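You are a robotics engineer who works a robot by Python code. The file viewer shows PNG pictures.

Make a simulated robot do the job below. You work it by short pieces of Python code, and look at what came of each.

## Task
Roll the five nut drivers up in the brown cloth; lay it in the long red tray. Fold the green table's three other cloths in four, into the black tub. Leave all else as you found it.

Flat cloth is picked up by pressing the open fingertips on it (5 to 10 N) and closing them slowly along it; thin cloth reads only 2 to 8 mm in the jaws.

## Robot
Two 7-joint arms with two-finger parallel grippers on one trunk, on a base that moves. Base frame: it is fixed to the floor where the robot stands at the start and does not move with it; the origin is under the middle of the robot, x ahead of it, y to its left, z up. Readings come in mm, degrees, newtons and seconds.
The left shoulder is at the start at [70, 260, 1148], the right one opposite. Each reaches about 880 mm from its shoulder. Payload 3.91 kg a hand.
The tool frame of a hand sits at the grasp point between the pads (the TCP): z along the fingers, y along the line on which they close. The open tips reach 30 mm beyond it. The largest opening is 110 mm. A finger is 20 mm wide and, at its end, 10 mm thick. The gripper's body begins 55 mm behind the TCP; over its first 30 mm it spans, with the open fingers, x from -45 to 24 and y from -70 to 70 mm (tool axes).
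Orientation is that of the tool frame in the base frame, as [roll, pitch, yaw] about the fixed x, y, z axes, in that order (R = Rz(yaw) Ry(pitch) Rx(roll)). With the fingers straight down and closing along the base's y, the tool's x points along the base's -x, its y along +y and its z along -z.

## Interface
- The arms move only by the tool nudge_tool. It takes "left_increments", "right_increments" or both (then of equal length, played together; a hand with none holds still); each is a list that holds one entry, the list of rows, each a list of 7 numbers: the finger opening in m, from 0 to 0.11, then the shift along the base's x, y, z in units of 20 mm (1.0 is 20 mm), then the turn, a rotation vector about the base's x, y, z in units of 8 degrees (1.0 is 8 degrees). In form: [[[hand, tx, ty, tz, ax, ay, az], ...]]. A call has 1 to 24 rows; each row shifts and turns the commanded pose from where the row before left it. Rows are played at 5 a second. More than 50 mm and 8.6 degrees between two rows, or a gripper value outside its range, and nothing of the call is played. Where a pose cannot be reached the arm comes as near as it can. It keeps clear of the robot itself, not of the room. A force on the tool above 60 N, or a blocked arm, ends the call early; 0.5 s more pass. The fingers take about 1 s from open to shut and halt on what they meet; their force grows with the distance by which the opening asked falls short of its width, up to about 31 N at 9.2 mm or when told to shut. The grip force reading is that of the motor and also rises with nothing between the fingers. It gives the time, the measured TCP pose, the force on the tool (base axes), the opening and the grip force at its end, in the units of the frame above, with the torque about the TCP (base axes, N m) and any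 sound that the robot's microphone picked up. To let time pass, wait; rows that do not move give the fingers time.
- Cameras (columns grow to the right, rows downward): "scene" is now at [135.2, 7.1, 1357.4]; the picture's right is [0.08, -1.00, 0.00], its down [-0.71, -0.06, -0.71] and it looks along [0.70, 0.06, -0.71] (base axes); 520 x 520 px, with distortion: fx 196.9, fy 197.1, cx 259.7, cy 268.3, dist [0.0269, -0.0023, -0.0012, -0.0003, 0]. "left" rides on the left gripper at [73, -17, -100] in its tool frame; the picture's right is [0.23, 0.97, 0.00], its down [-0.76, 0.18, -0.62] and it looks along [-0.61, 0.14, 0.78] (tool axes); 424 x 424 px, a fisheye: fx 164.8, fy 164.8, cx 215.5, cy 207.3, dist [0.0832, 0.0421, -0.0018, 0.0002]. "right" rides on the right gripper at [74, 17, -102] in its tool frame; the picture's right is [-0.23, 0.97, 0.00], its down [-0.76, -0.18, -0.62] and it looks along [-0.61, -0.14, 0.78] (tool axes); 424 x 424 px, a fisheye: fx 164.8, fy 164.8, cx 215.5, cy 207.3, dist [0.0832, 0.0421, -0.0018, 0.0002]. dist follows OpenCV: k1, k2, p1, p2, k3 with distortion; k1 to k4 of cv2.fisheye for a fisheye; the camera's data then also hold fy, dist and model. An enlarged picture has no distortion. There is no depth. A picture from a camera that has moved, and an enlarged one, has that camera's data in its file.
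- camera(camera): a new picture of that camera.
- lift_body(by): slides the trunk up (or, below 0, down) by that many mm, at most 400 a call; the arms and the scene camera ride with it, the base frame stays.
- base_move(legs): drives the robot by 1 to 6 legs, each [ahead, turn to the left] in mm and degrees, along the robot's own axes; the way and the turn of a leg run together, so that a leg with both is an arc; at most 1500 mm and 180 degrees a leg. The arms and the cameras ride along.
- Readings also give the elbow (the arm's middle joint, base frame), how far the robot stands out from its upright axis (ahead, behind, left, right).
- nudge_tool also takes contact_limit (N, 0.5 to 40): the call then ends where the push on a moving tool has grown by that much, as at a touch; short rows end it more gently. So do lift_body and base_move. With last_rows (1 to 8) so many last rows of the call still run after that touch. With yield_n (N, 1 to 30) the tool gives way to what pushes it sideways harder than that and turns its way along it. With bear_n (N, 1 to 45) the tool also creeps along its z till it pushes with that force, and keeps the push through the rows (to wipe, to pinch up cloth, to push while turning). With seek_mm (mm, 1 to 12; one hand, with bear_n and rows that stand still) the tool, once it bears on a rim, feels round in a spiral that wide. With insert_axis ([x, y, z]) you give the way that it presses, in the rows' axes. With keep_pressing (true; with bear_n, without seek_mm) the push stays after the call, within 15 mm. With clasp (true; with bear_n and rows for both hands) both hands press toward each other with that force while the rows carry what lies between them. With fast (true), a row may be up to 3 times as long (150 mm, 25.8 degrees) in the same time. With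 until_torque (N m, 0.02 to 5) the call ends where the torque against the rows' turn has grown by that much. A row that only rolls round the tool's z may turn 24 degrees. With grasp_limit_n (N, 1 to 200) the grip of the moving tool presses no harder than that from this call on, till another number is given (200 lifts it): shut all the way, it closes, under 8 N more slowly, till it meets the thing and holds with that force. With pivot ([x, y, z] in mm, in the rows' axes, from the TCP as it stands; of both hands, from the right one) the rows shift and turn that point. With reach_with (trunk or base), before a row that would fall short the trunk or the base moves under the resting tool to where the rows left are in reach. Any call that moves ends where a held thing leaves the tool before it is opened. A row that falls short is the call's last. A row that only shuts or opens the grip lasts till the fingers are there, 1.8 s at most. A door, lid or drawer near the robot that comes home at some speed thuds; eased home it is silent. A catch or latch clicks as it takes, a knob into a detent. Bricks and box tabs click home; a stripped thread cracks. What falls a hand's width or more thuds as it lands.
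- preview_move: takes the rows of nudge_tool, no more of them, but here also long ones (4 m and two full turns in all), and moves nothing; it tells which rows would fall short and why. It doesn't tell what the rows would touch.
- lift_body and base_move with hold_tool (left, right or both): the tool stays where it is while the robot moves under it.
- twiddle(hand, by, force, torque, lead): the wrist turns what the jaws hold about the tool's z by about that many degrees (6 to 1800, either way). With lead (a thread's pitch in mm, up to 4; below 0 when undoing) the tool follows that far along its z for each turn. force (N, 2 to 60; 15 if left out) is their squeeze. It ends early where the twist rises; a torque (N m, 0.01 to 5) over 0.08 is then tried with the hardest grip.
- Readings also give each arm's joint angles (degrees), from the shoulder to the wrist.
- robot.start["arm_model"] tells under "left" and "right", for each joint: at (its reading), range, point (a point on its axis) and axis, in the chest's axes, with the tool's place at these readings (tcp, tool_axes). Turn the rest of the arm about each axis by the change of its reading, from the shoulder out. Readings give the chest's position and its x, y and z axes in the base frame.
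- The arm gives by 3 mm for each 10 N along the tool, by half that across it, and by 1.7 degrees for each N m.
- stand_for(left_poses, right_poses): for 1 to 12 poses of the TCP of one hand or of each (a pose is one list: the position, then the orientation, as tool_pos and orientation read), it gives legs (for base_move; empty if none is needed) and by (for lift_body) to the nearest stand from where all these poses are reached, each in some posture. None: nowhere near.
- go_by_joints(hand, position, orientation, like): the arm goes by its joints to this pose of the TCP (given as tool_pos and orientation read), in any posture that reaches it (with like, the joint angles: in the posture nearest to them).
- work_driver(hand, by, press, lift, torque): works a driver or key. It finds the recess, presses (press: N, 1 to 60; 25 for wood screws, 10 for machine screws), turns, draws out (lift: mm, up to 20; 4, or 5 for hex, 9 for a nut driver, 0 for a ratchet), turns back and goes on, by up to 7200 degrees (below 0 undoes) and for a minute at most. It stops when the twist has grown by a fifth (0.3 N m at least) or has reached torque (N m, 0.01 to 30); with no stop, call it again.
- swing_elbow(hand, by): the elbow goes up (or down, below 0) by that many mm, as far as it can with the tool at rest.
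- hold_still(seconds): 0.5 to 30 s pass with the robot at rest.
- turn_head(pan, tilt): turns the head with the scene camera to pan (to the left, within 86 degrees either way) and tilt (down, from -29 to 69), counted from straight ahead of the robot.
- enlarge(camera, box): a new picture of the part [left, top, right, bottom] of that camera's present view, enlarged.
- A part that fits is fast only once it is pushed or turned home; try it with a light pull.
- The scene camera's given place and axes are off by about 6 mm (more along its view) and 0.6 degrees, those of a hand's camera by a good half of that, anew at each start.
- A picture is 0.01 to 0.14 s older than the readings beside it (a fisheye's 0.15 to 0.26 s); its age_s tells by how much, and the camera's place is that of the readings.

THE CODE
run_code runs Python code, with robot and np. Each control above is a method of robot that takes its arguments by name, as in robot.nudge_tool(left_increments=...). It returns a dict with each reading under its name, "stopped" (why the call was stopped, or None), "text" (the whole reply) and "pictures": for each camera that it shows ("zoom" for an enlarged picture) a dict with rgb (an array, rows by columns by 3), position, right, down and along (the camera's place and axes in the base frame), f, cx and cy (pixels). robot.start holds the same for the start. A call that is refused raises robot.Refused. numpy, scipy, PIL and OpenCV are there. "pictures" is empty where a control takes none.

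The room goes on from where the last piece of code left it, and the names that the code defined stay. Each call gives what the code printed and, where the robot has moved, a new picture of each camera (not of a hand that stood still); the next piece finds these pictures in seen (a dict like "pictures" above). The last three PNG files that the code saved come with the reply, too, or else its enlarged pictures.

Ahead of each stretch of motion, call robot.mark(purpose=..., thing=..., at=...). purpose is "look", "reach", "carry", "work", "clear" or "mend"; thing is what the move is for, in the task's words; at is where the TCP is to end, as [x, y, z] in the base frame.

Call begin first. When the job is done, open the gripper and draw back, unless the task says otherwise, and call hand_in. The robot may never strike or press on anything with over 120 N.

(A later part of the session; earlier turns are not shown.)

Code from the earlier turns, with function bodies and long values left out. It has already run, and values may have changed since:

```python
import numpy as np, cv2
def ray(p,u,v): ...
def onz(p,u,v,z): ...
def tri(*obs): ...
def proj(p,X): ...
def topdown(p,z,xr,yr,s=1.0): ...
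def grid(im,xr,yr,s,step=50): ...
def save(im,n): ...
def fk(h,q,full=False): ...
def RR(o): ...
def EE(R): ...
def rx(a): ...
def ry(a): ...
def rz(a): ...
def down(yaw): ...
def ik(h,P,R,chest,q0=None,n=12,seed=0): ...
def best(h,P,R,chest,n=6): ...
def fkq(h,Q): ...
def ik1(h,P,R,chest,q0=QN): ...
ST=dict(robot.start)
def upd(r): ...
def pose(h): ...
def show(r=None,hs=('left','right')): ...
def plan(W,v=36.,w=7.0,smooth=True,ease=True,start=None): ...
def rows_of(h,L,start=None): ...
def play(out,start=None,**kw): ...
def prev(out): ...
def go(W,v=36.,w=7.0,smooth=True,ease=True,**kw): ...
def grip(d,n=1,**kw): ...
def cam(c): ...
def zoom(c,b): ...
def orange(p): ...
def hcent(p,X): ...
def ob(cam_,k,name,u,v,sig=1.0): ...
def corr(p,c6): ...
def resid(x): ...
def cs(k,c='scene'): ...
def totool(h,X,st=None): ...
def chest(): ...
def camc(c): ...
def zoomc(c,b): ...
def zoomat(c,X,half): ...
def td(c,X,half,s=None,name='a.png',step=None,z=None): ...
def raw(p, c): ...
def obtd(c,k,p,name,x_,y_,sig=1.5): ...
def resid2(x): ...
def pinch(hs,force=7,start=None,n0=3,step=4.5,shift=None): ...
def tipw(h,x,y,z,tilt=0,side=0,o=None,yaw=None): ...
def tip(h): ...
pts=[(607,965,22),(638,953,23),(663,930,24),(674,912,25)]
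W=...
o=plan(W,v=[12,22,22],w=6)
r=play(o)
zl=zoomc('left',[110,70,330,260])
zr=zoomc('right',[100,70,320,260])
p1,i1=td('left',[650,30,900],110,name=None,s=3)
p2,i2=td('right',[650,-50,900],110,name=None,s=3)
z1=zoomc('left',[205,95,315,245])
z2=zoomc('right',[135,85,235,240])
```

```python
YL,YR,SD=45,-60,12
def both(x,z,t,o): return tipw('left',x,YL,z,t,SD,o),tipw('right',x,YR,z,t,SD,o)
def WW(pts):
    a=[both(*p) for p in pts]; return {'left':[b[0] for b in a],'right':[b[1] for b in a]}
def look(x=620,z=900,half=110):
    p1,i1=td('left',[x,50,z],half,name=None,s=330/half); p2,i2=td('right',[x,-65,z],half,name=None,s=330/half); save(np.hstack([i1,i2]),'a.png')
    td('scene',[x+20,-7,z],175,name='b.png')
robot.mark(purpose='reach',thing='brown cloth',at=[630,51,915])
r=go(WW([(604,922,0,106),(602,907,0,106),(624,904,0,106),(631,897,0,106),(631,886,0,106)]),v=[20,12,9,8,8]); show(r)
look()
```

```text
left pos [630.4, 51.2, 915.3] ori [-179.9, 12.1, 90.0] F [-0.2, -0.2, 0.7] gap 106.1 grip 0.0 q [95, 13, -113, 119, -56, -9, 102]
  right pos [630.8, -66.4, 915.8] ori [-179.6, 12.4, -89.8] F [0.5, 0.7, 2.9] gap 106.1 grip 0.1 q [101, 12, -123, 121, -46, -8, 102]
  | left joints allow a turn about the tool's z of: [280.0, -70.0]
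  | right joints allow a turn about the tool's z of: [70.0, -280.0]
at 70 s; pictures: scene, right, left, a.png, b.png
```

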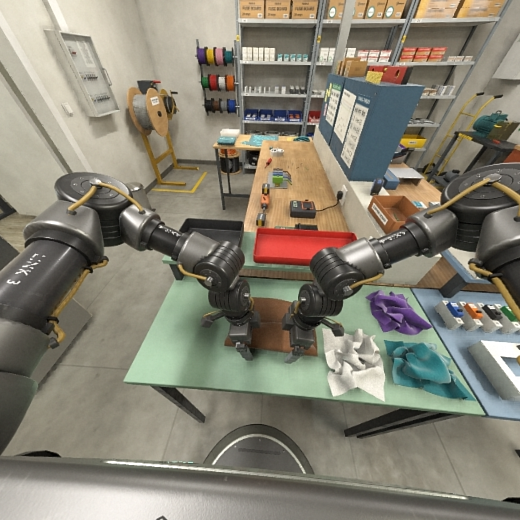

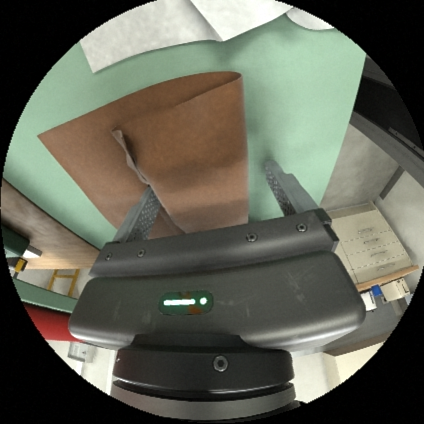

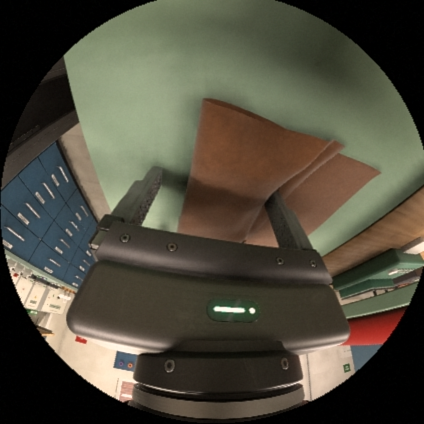

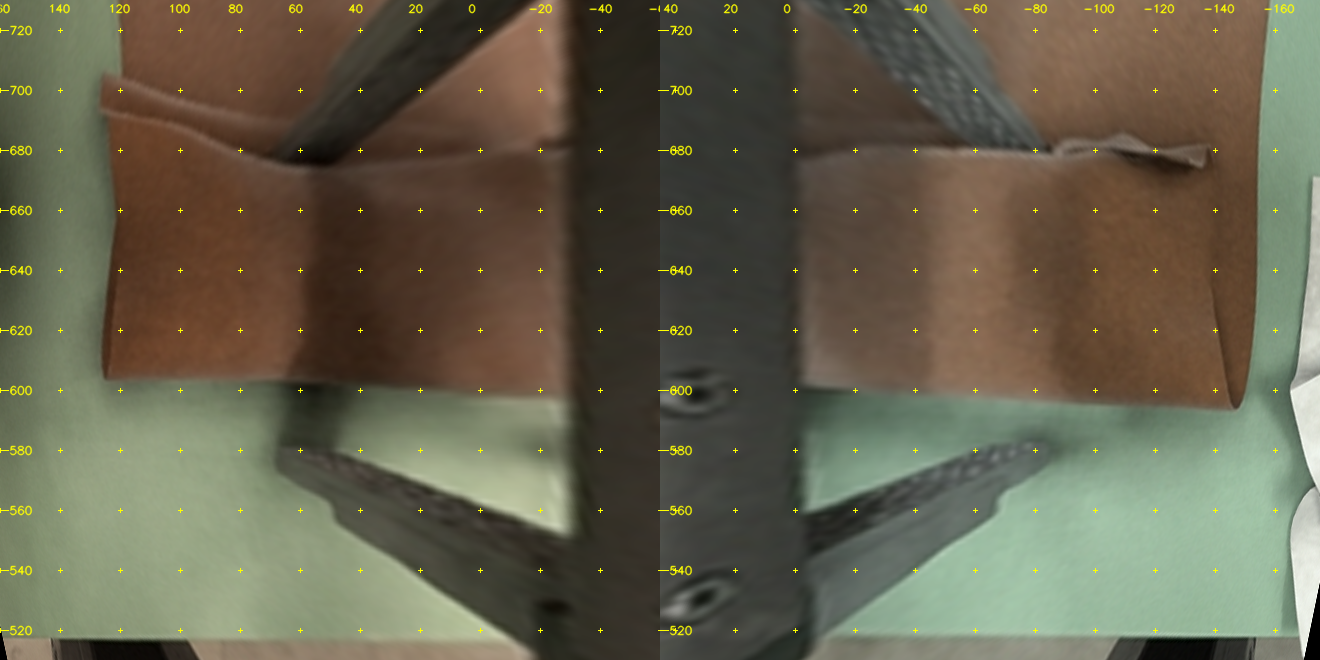

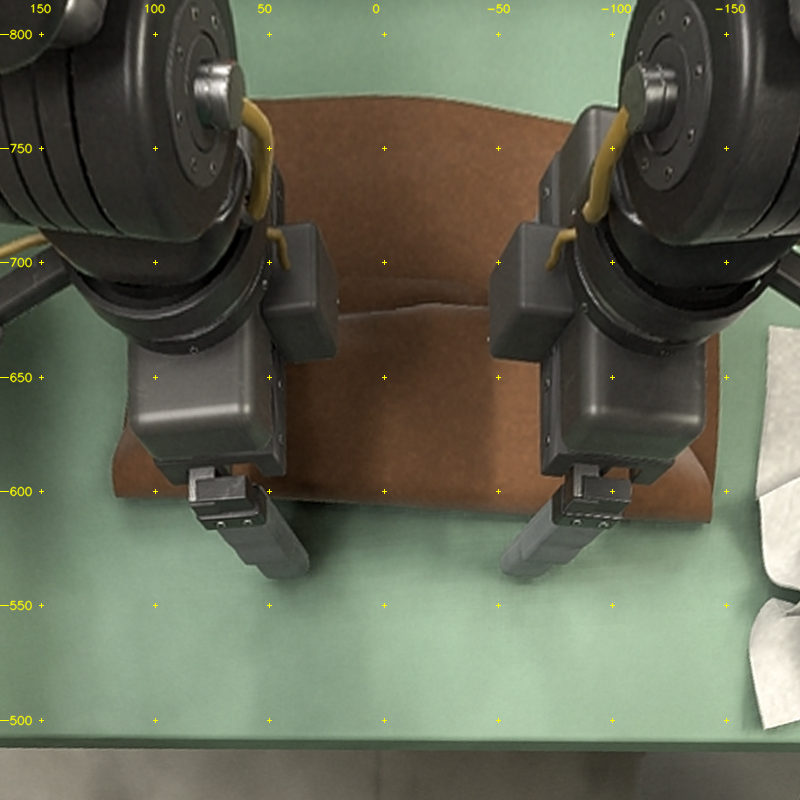

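```python
robot.mark(purpose='work',thing='brown cloth',at=[620,51,916])
r=go(WW([(635,887,0,80),(620,887,0,42)]),v=2.6,ease=False,smooth=False,grasp_limit_n=14); r=grip({'left':40,'right':40},2); show(r)
look()
```

```text
left pos [620.3, 50.5, 916.4] ori [-180.0, 11.6, 90.2] F [0.7, -0.1, 1.5] gap 40.3 grip 1.0 q [95, 12, -113, 121, -57, -10, 105]
  right pos [619.8, -67.1, 916.3] ori [179.7, 11.9, -90.2] F [-0.2, -0.3, 3.0] gap 44.2 grip 12.3 q [101, 11, -122, 123, -46, -9, 104]
  | left joints allow a turn about the tool's z of: [280.0, -60.0]
  | right joints allow a turn about the tool's z of: [70.0, -280.0]
at 75 s; pictures: scene, right, left, a.png, b.png
```

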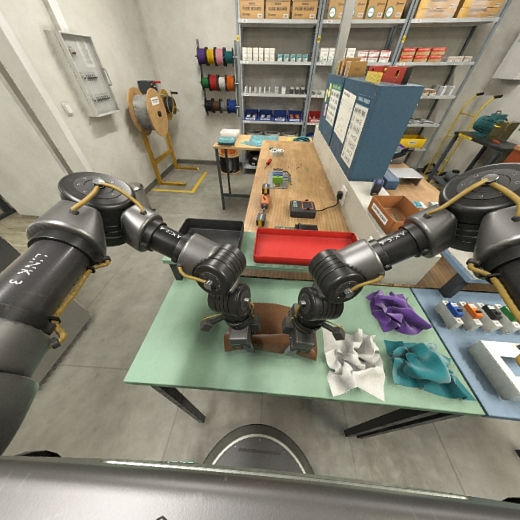

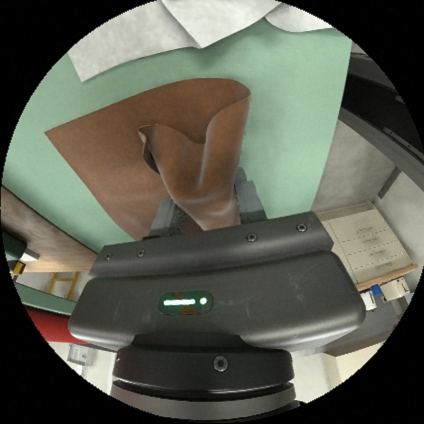

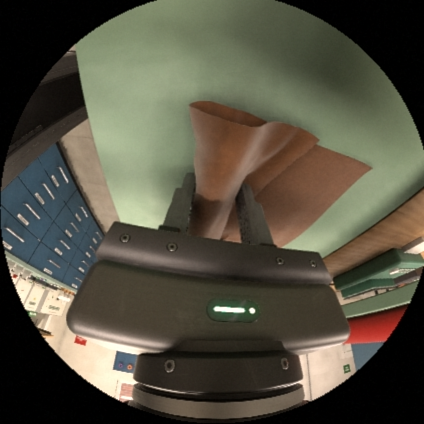

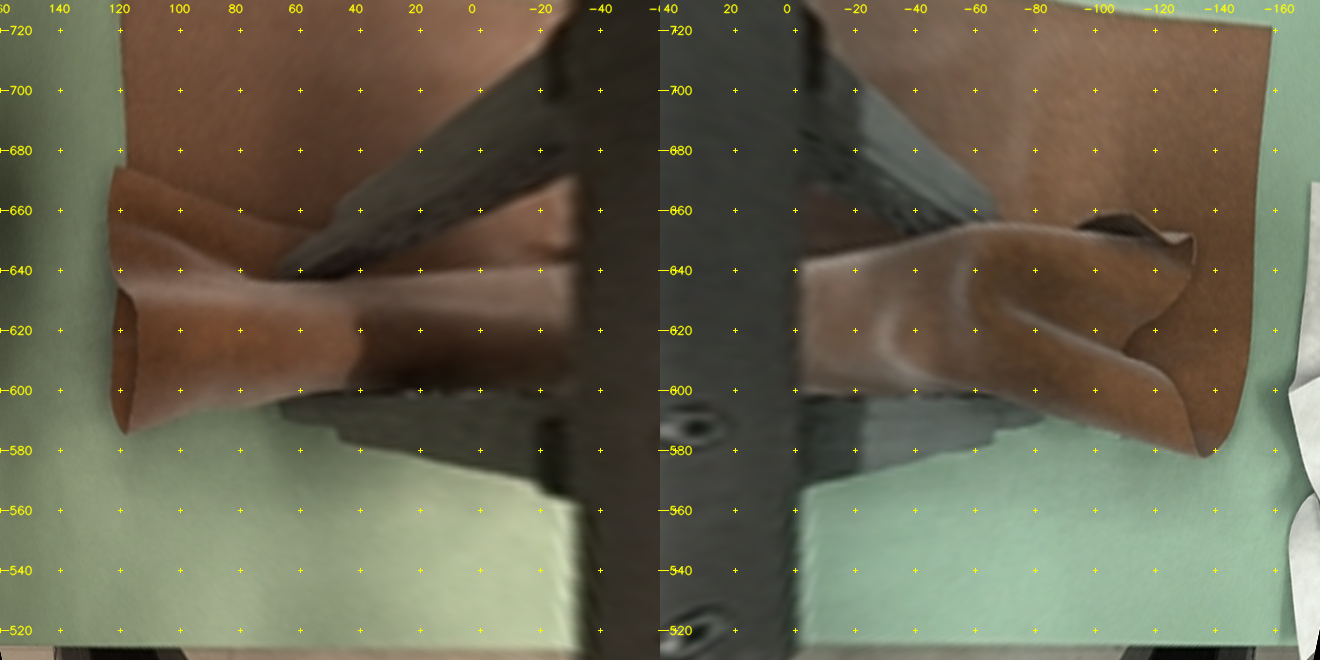

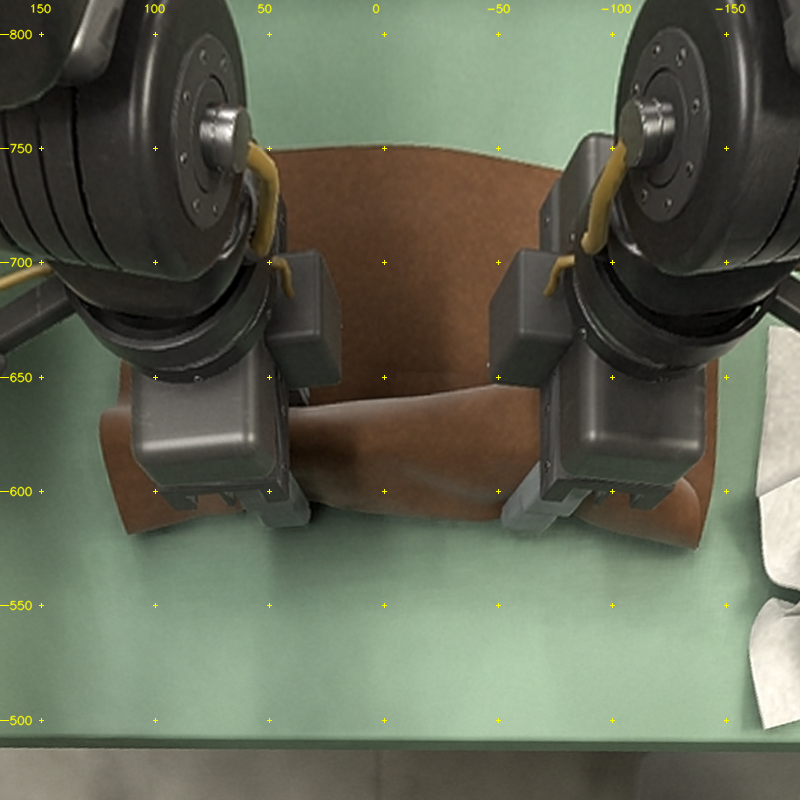

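```python
def stroke_pts(h,t0,t1,cx0,cx1,g,zc=886,n=6,o=None):
    # the lower finger's outer tip corner stays at height zc; cx = x of the front finger's corner
    out=[]
    for a in np.linspace(0,1,n+1)[1:]:
        t=t0+(t1-t0)*a; e=g/2+10; cx=cx0+(cx1-cx0)*a
        out.append(tipw(h,cx-e*np.cos(np.radians(t)),YL if h=='left' else YR,zc+e*abs(np.sin(np.radians(t))),t,SD,o))
    return out
r=grip({'left':30,'right':36},grasp_limit_n=12); show(r)
robot.mark(purpose='work',thing='brown cloth',at=[609,51,930])
gl,gr=ST['left_finger_gap'],ST['right_finger_gap']; g=max(gl,gr)
W={'left':stroke_pts('left',0,52,652,605,g,887.5),'right':stroke_pts('right',0,52,652,605,g,887.5)}
o=plan(W,v=12,w=5.5); print(prev(o)); r=play(o); show(r)
look(600)
```

```text
left pos [620.2, 50.6, 916.8] ori [179.7, 11.6, 90.1] F [1.3, 0.1, 1.1] gap 37.4 grip 9.1 q [95, 12, -113, 122, -57, -10, 105]
  right pos [619.7, -67.0, 916.6] ori [179.6, 11.9, -90.1] F [-0.5, -0.3, 3.9] gap 44.2 grip 12.7 q [101, 11, -122, 123, -46, -9, 104]
  | left joints allow a turn about the tool's z of: [280.0, -60.0]
  | right joints allow a turn about the tool's z of: [70.0, -280.0]
every row is in reach
STOPPED: stopped in row 7 (left hand): the held thing left the tool; the commanded pose is now the measured one
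  left pos [611.7, 51.8, 928.2] ori [-147.9, 10.3, 96.6] F [-0.2, -0.2, 0.4] gap 30.5 grip 0.3 q [91, 14, -110, 102, -57, 28, 94]
  right pos [612.0, -65.4, 928.3] ori [148.0, 10.0, -96.3] F [-0.2, -0.2, -0.6] gap 35.5 grip 1.0 q [97, 13, -121, 104, -46, 31, 96]
  | left joints allow a turn about the tool's z of: [280.0, -80.0]
  | right joints allow a turn about the tool's z of: [80.0, -280.0]
  | stopped in row 7 (left hand): the held thing left the tool; the commanded pose is now the measured one
at 78 s; pictures: scene, right, left, a.png, b.png
```

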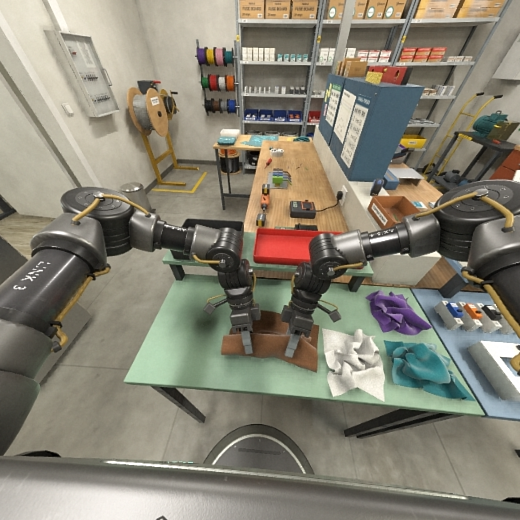

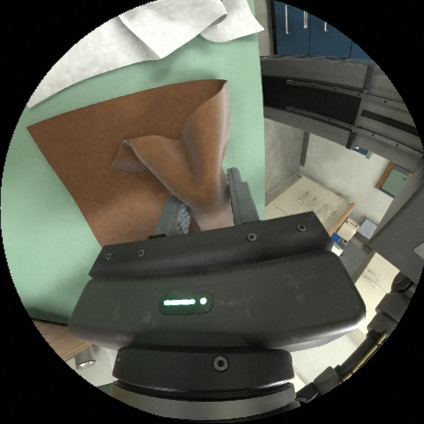

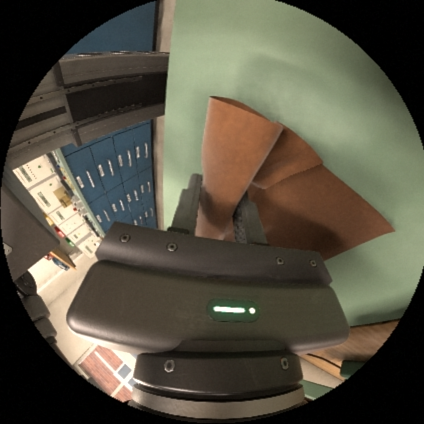

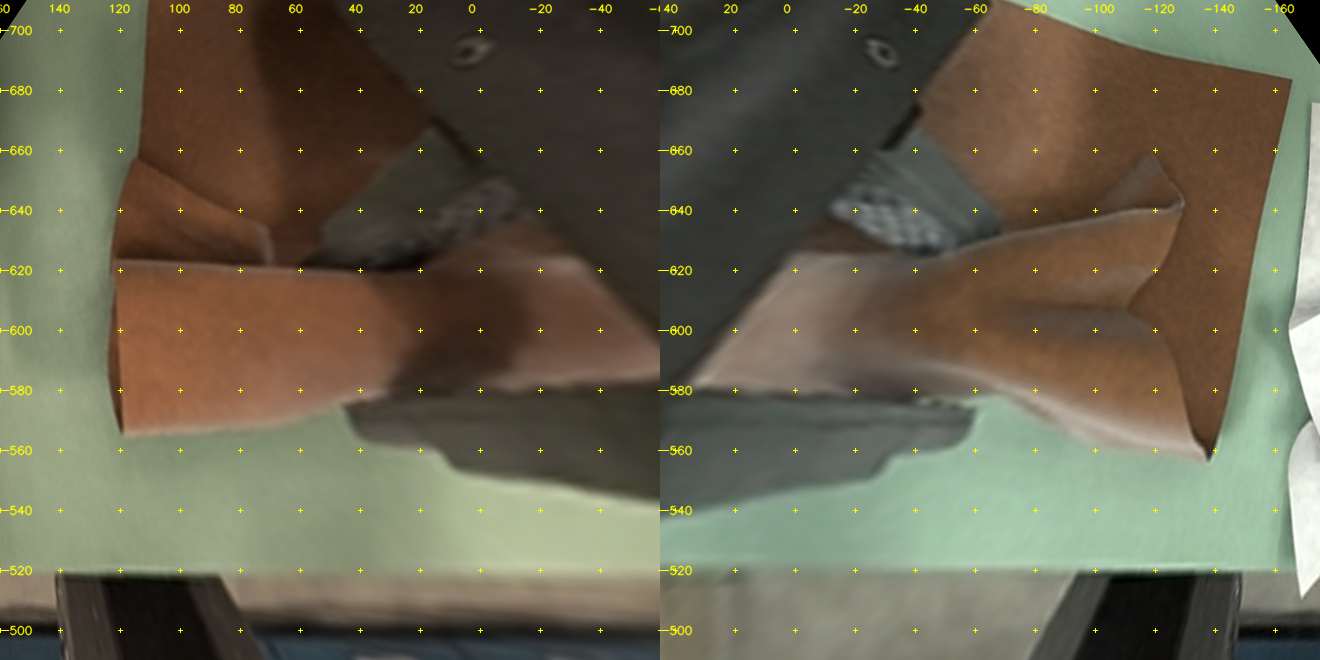

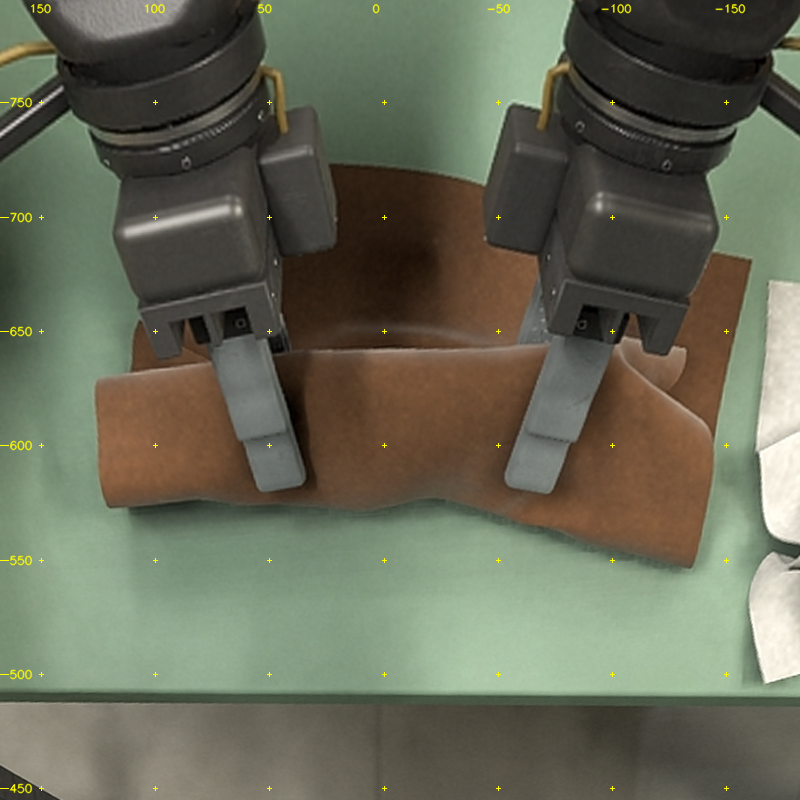

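```python
robot.mark(purpose='clear',thing='brown cloth',at=[680,80,990])
W={'left':[tipw('left',598,45,908,30,12,56),tipw('left',630,52,955,20,10,56),tipw('left',690,75,960,0,0,24)],
   'right':[tipw('right',598,-60,908,30,12,56),tipw('right',630,-68,955,20,10,56),tipw('right',680,-95,960,0,0,24)]}
o=plan(W,v=[3,22,26],w=6); print(prev(o)); r=play(o,grasp_limit_n=200); show(r)
look(630,890,125)
```

```text
every row is in reach
  left pos [690.0, 75.1, 990.4] ori [180.0, -0.2, 90.1] F [-0.2, 0.1, 0.2] gap 24.0 grip 0.1 q [106, 9, -112, 110, -66, 9, 99]
  right pos [679.9, -95.2, 990.5] ori [179.9, 0.0, -90.1] F [0.1, 0.0, -0.1] gap 24.0 grip 0.1 q [113, 8, -122, 114, -55, 10, 102]
  | left joints allow a turn about the tool's z of: [280.0, -70.0]
  | right joints allow a turn about the tool's z of: [70.0, -280.0]
at 80 s; pictures: scene, right, left, a.png, b.png
```

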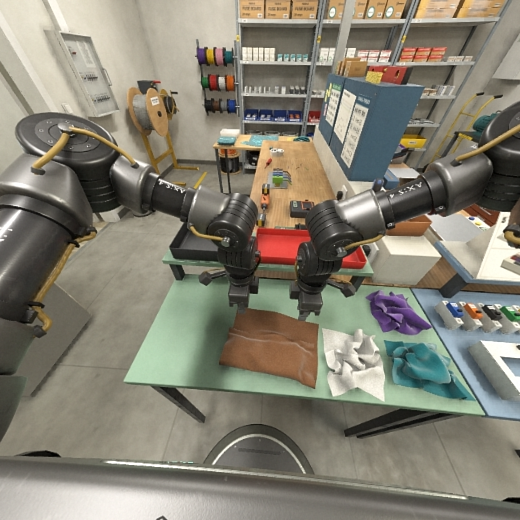

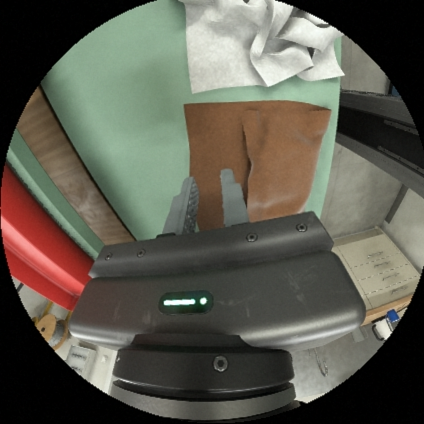

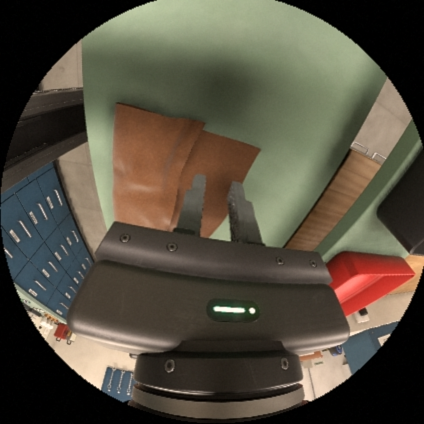

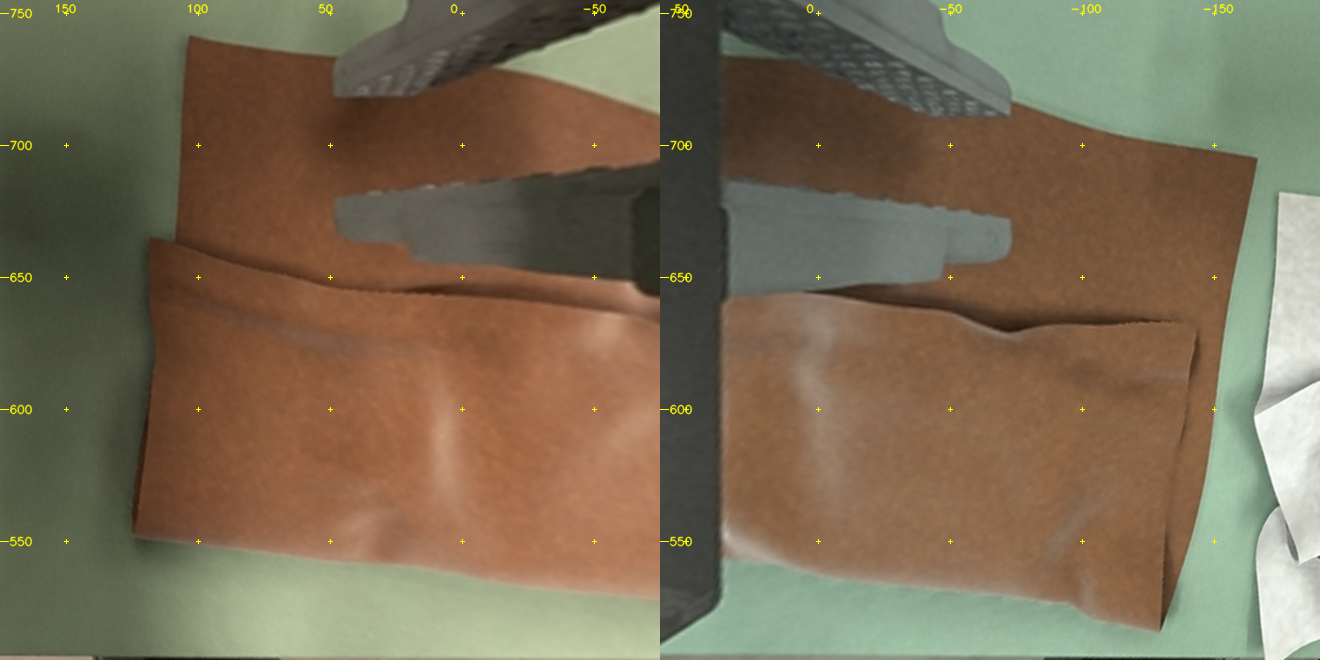

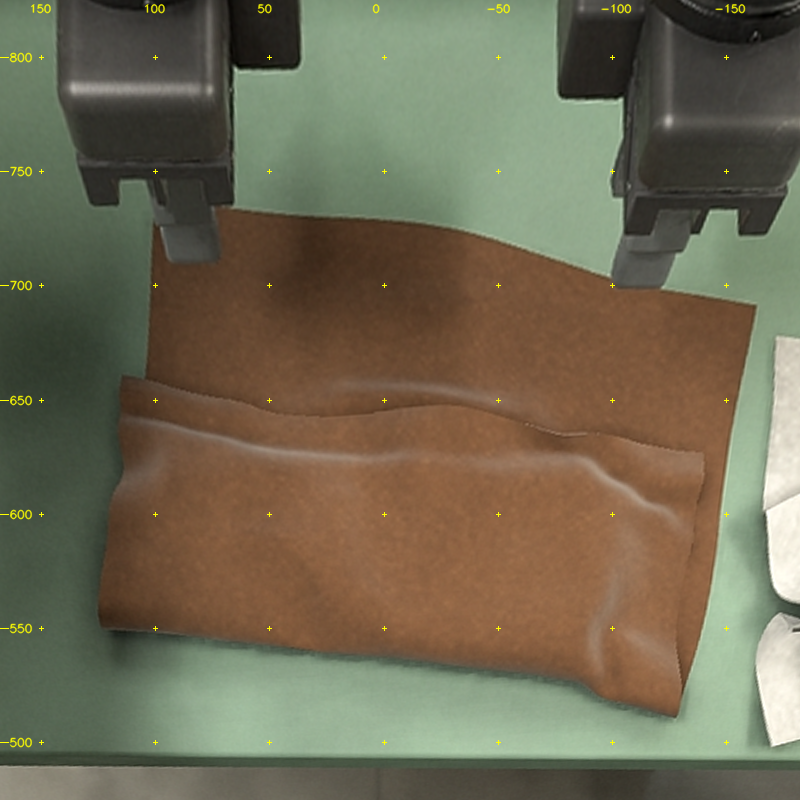

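```python
p1,i1=td('left',[720,70,881],60,name=None,s=5); p2,i2=td('right',[690,-125,881],60,name=None,s=5); save(np.hstack([i1,i2]),'a.png')
```

```text
at 80 s; pictures: a.png
```

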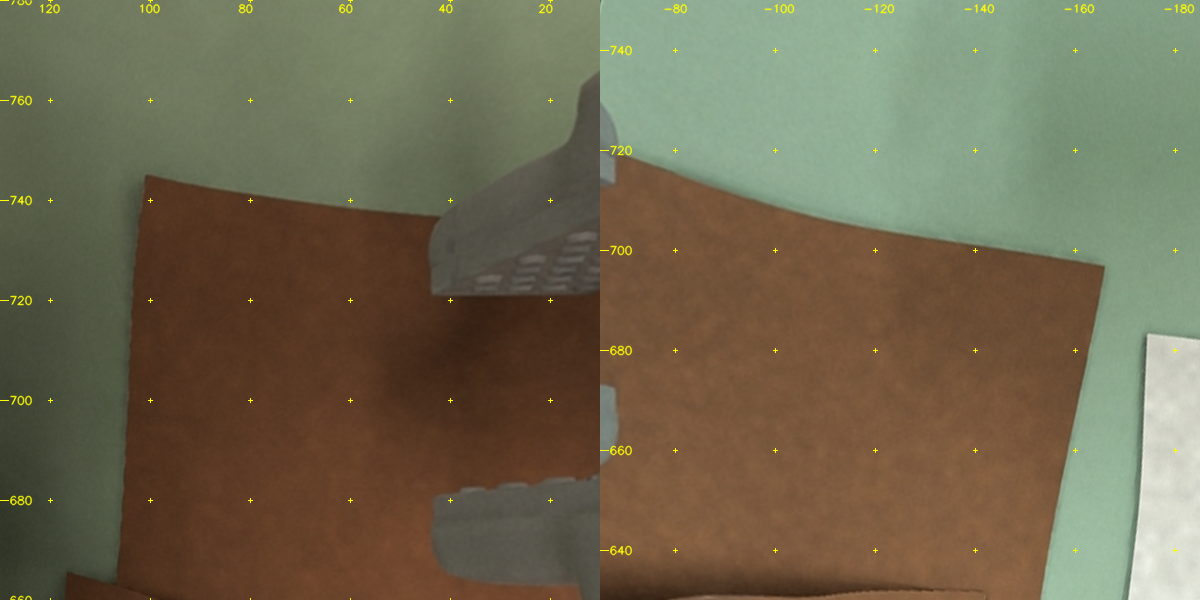

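```python
robot.mark(purpose='reach',thing='brown cloth',at=[725,67,911])
W={'left':[tipw('left',724,67,905,0,0,21,yaw=82),tipw('left',725,67,882.5,0,0,21,yaw=82)],'right':[tipw('right',690,-120,905,0,0,21,yaw=-98),tipw('right',690,-120,882.5,0,0,21,yaw=-98)]}
r=go(W,v=[28,12]); show(r); t0=ST['clock']
r=pinch(['left','right'],force=7,n0=2,step=4.3,shift={'left':[-8,1.1,0],'right':[-8,1.1,0]}); show(r); print(ST['clock']-t0)
def fingers(name='a.png',m=60):
    zl=zoomc('left',[220-m,178-m,220+m,178+m]); zr=zoomc('right',[207-m,174-m,207+m,174+m]); save(np.hstack([zl['rgb'],zr['rgb']]),name)
fingers()
```

```text
left pos [725.0, 66.5, 911.7] ori [179.9, -0.1, 81.9] F [-0.2, 0.0, 0.7] gap 21.1 grip 0.0 q [97, 6, -118, 97, -62, 4, 82]
  right pos [690.3, -120.0, 912.0] ori [-180.0, -0.1, -98.0] F [0.0, -0.1, 0.0] gap 21.1 grip 0.0 q [104, 10, -127, 110, -52, 1, 103]
  | left joints allow a turn about the tool's z of: [260.0, -90.0]
  | right joints allow a turn about the tool's z of: [70.0, -280.0]
  left pos [717.5, 67.0, 911.5] ori [179.7, 0.4, 82.1] F [0.9, -1.5, 7.6] gap 1.2 grip 30.9 q [97, 6, -117, 98, -61, 3, 83]
  right pos [681.9, -118.2, 911.2] ori [-179.9, 0.1, -98.0] F [1.2, 1.9, 5.5] gap 2.2 grip 6.1 q [103, 10, -127, 111, -52, 0, 104]
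  | left joints allow a turn about the tool's z of: [260.0, -90.0]
  | right joints allow a turn about the tool's z of: [70.0, -280.0]
2.0
at 84 s; pictures: scene, right, left, a.png
```

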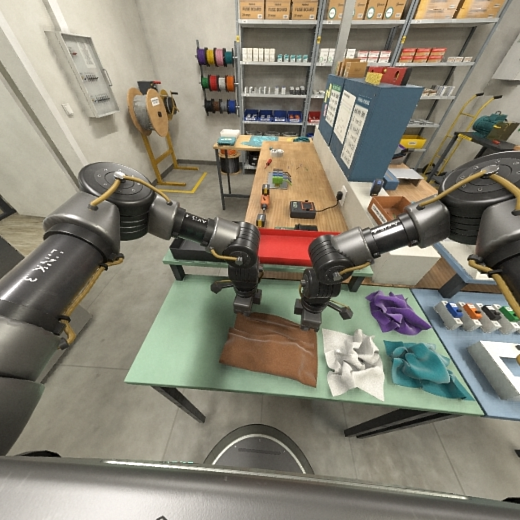

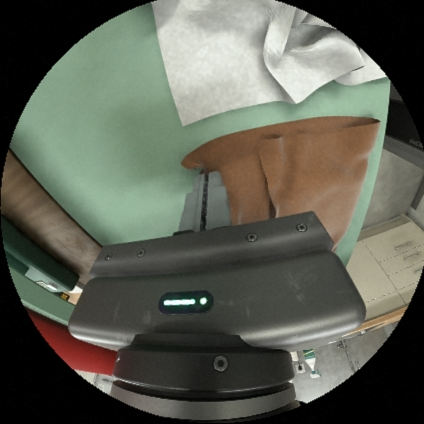

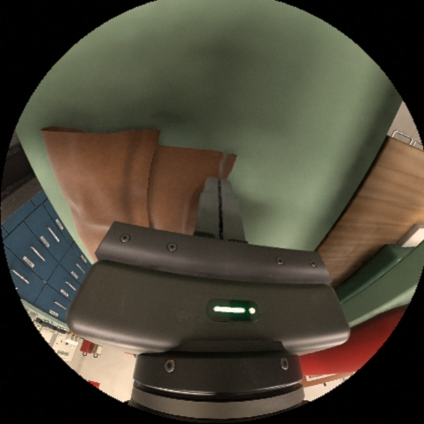

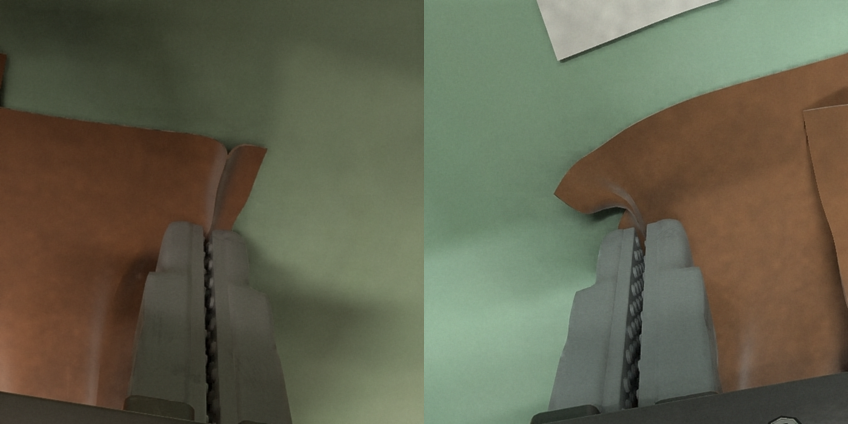

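```python
r=grip({'left':0,'right':0}); show(r)
robot.mark(purpose='work',thing='brown cloth',at=[712,90,1009])
W={'left':[tipw('left',724,69,888,-4,0,0,yaw=83),tipw('left',778,88,897,-26,0,0),tipw('left',765,88,931,-25,0,0),tipw('left',724,88,979,-20,0,0)],
   'right':[tipw('right',692,-116,888,-4,0,0,yaw=-97),tipw('right',773,-100,897,-26,0,0),tipw('right',761,-100,930,-25,0,0),tipw('right',722,-100,977,-20,0,0)]}
o=plan(W,v=[10,13,12,11],w=5); print(prev(o)); r=play(o); show(r)
zl=zoomc('left',[90,80,290,250]); zr=zoomc('right',[140,80,340,250]); save(np.hstack([zl['rgb'],zr['rgb']]),'a.png')
p,_=td('scene',[660,-7,895],175,name='b.png')
```

```text
left pos [717.5, 67.0, 911.5] ori [179.7, 0.4, 82.1] F [0.9, -1.8, 6.9] gap 1.2 grip 30.8 q [97, 6, -117, 98, -61, 3, 83]
  right pos [681.9, -118.2, 911.2] ori [-179.9, 0.1, -98.0] F [1.3, 1.8, 4.9] gap 2.2 grip 7.0 q [103, 10, -127, 111, -52, 0, 104]
  | left joints allow a turn about the tool's z of: [260.0, -90.0]
  | right joints allow a turn about the tool's z of: [70.0, -280.0]
every row is in reach
  left pos [713.6, 89.0, 1004.3] ori [160.3, -0.2, 90.1] F [-0.1, -1.4, -0.1] gap 1.2 grip 30.6 q [110, 9, -114, 120, -68, -11, 108]
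  right pos [711.3, -99.8, 1002.3] ori [-160.0, 0.0, -89.7] F [0.0, 1.7, -0.2] gap 1.9 grip 6.2 q [114, 8, -121, 121, -61, -12, 109]
  | left joints allow a turn about the tool's z of: [280.0, -60.0]
  | right joints allow a turn about the tool's z of: [60.0, -280.0]
at 88 s; pictures: scene, right, left, a.png, b.png
```

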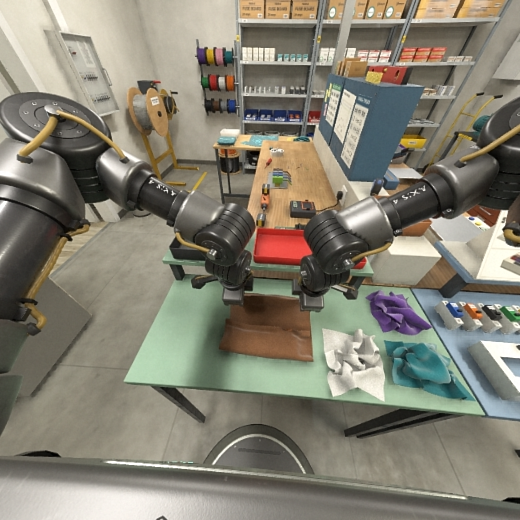

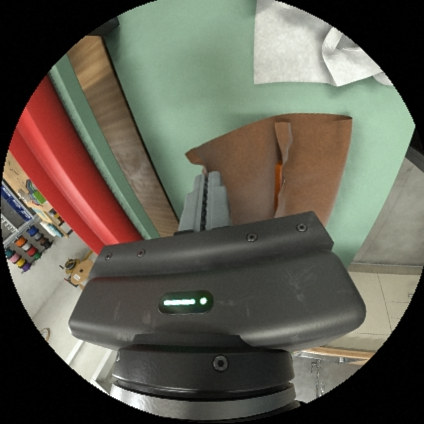

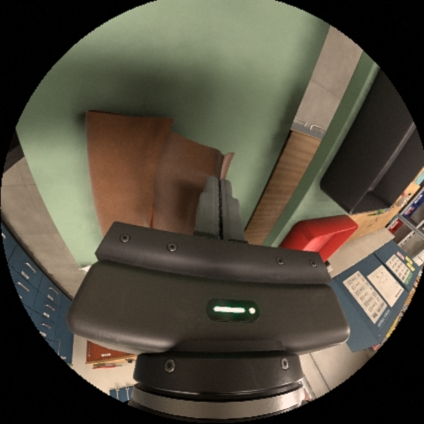

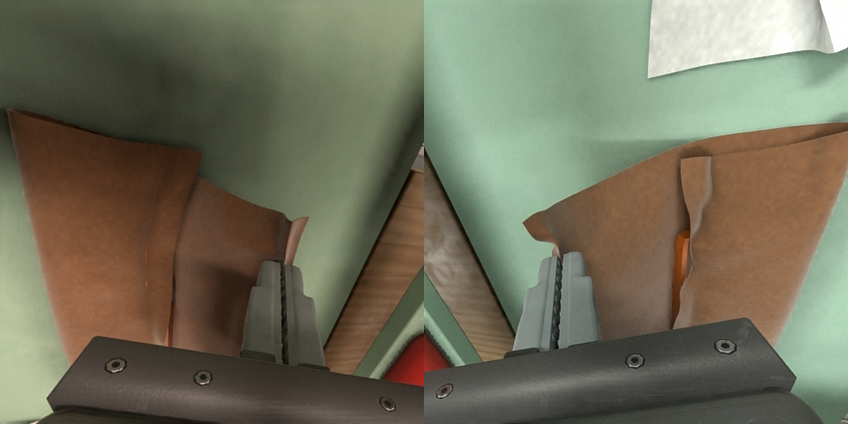

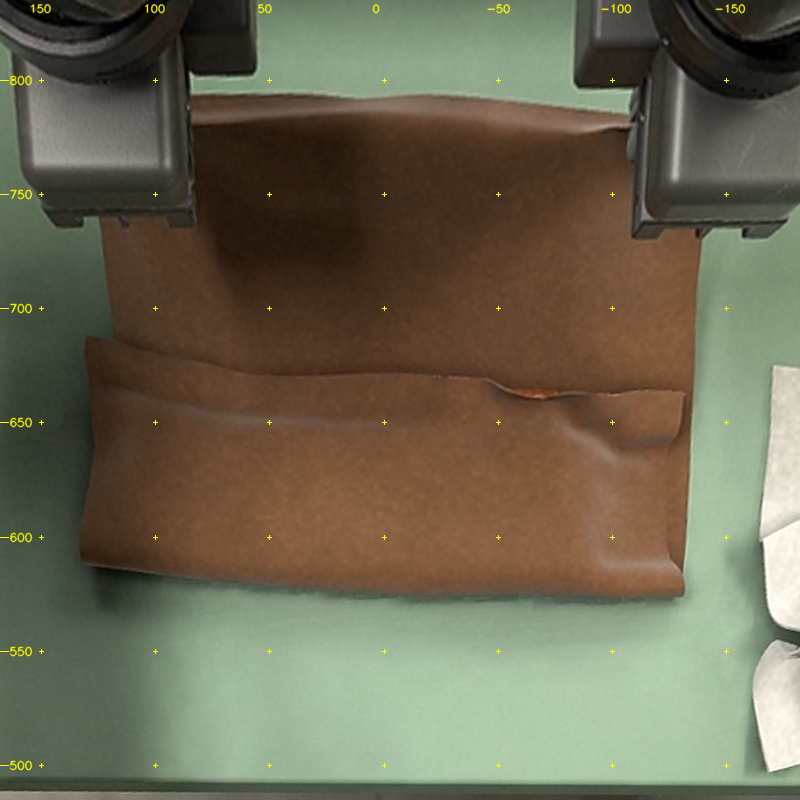

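```python
robot.mark(purpose='work',thing='brown cloth',at=[560,88,930])
pts=[(684,1002,-17),(652,1006,-14),(612,997,-10),(579,973,-5),(558,935,0),(556,903,4)]
W={'left':[tipw('left',x,88,z,t,0,0) for x,z,t in pts],'right':[tipw('right',x+(1 if i>1 else -2),-100,z-2,t,0,0) for i,(x,z,t) in enumerate(pts)]}
o=plan(W,v=15,w=5); print(prev(o)); r=play(o); show(r)
zl=zoomc('left',[170,70,350,250]); zr=zoomc('right',[80,70,260,250]); save(np.hstack([zl['rgb'],zr['rgb']]),'a.png')
p,_=td('scene',[620,-7,900],175,name='b.png')
```

```text
every row is in reach
  left pos [558.1, 88.2, 932.9] ori [-176.0, 0.0, 89.8] F [0.1, -1.0, 0.3] gap 1.0 grip 31.1 q [99, 6, -114, 131, -64, -4, 121]
  right pos [558.6, -100.5, 931.2] ori [176.1, -0.3, -90.0] F [-0.2, 0.9, 0.1] gap 1.9 grip 5.8 q [103, 6, -120, 132, -57, -5, 120]
  | left joints allow a turn about the tool's z of: [290.0, -50.0]
  | right joints allow a turn about the tool's z of: [50.0, -290.0]
at 92 s; pictures: scene, right, left, a.png, b.png
```

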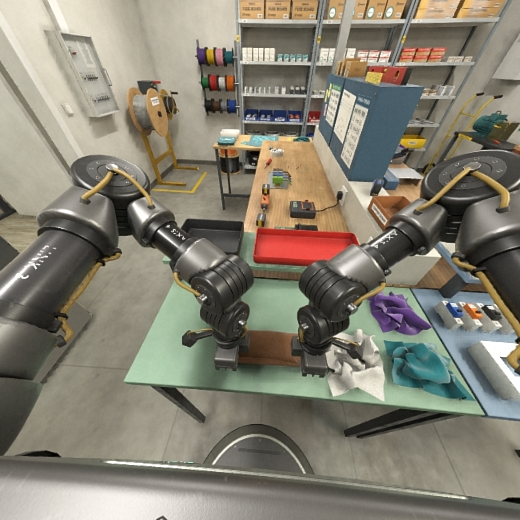

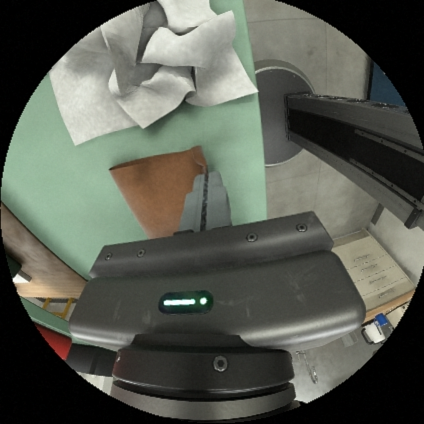

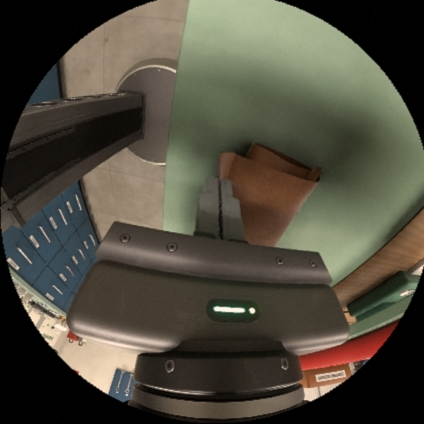

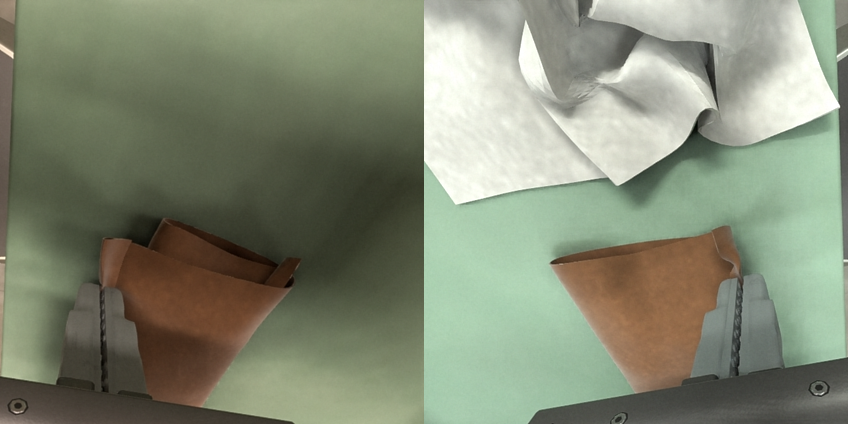

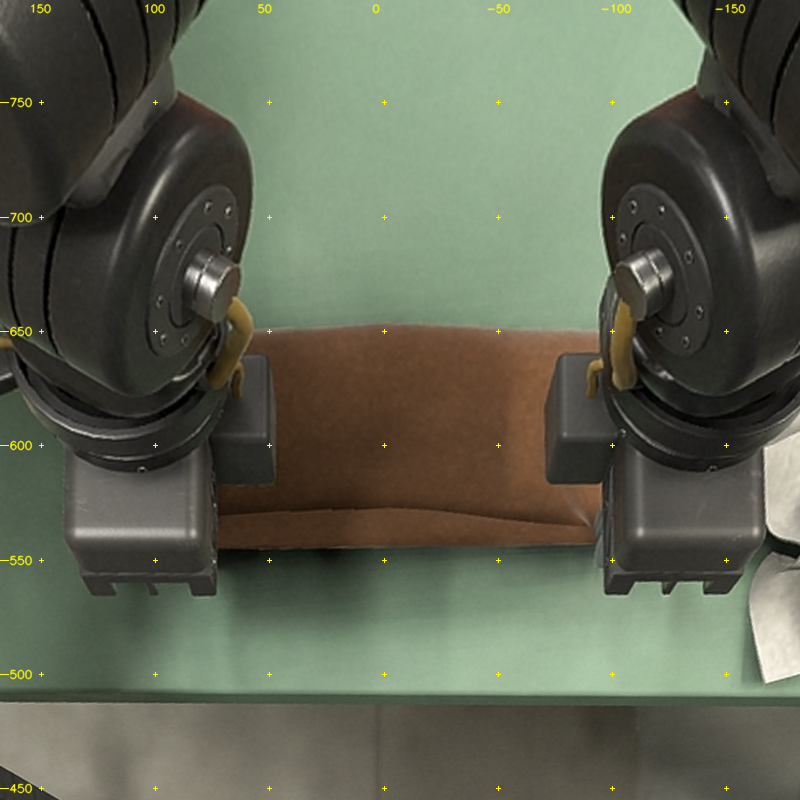

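```python
robot.mark(purpose='clear',thing='brown cloth',at=[545,88,935])
r=grip({'left':16,'right':16})
robot.mark(purpose='reach',thing='brown cloth',at=[612,55,975])
W={'left':[tipw('left',538,88,900,7,0,16),tipw('left',548,82,940,8,4,50),tipw('left',608,48,948,0,12,110)],
   'right':[tipw('right',538,-100,900,7,0,16),tipw('right',548,-93,940,8,4,50),tipw('right',608,-60,948,0,12,110)]}
o=plan(W,v=[12,22,22],w=6); print(prev(o)); r=play(o); show(r)
zl=zoomc('left',[150,70,320,240]); zr=zoomc('right',[110,70,280,240]); save(cv2.resize(np.hstack([zl['rgb'],zr['rgb']]),None,fx=1.5,fy=1.5,interpolation=cv2.INTER_CUBIC),'c.png')
look(610,895,110)
```

```text
every row is in reach
  left pos [609.0, 54.8, 978.0] ori [-179.9, 12.2, 89.9] F [-0.1, -0.1, 0.0] gap 109.7 grip 0.0 q [102, 14, -108, 128, -59, -4, 111]
  right pos [608.3, -65.1, 977.3] ori [179.7, 11.8, -90.0] F [-0.2, 0.2, 0.1] gap 109.7 grip 0.0 q [106, 13, -114, 128, -52, -4, 111]
  | left joints allow a turn about the tool's z of: [280.0, -60.0]
  | right joints allow a turn about the tool's z of: [60.0, -280.0]
at 95 s; pictures: scene, right, left, c.png, a.png, b.png
```

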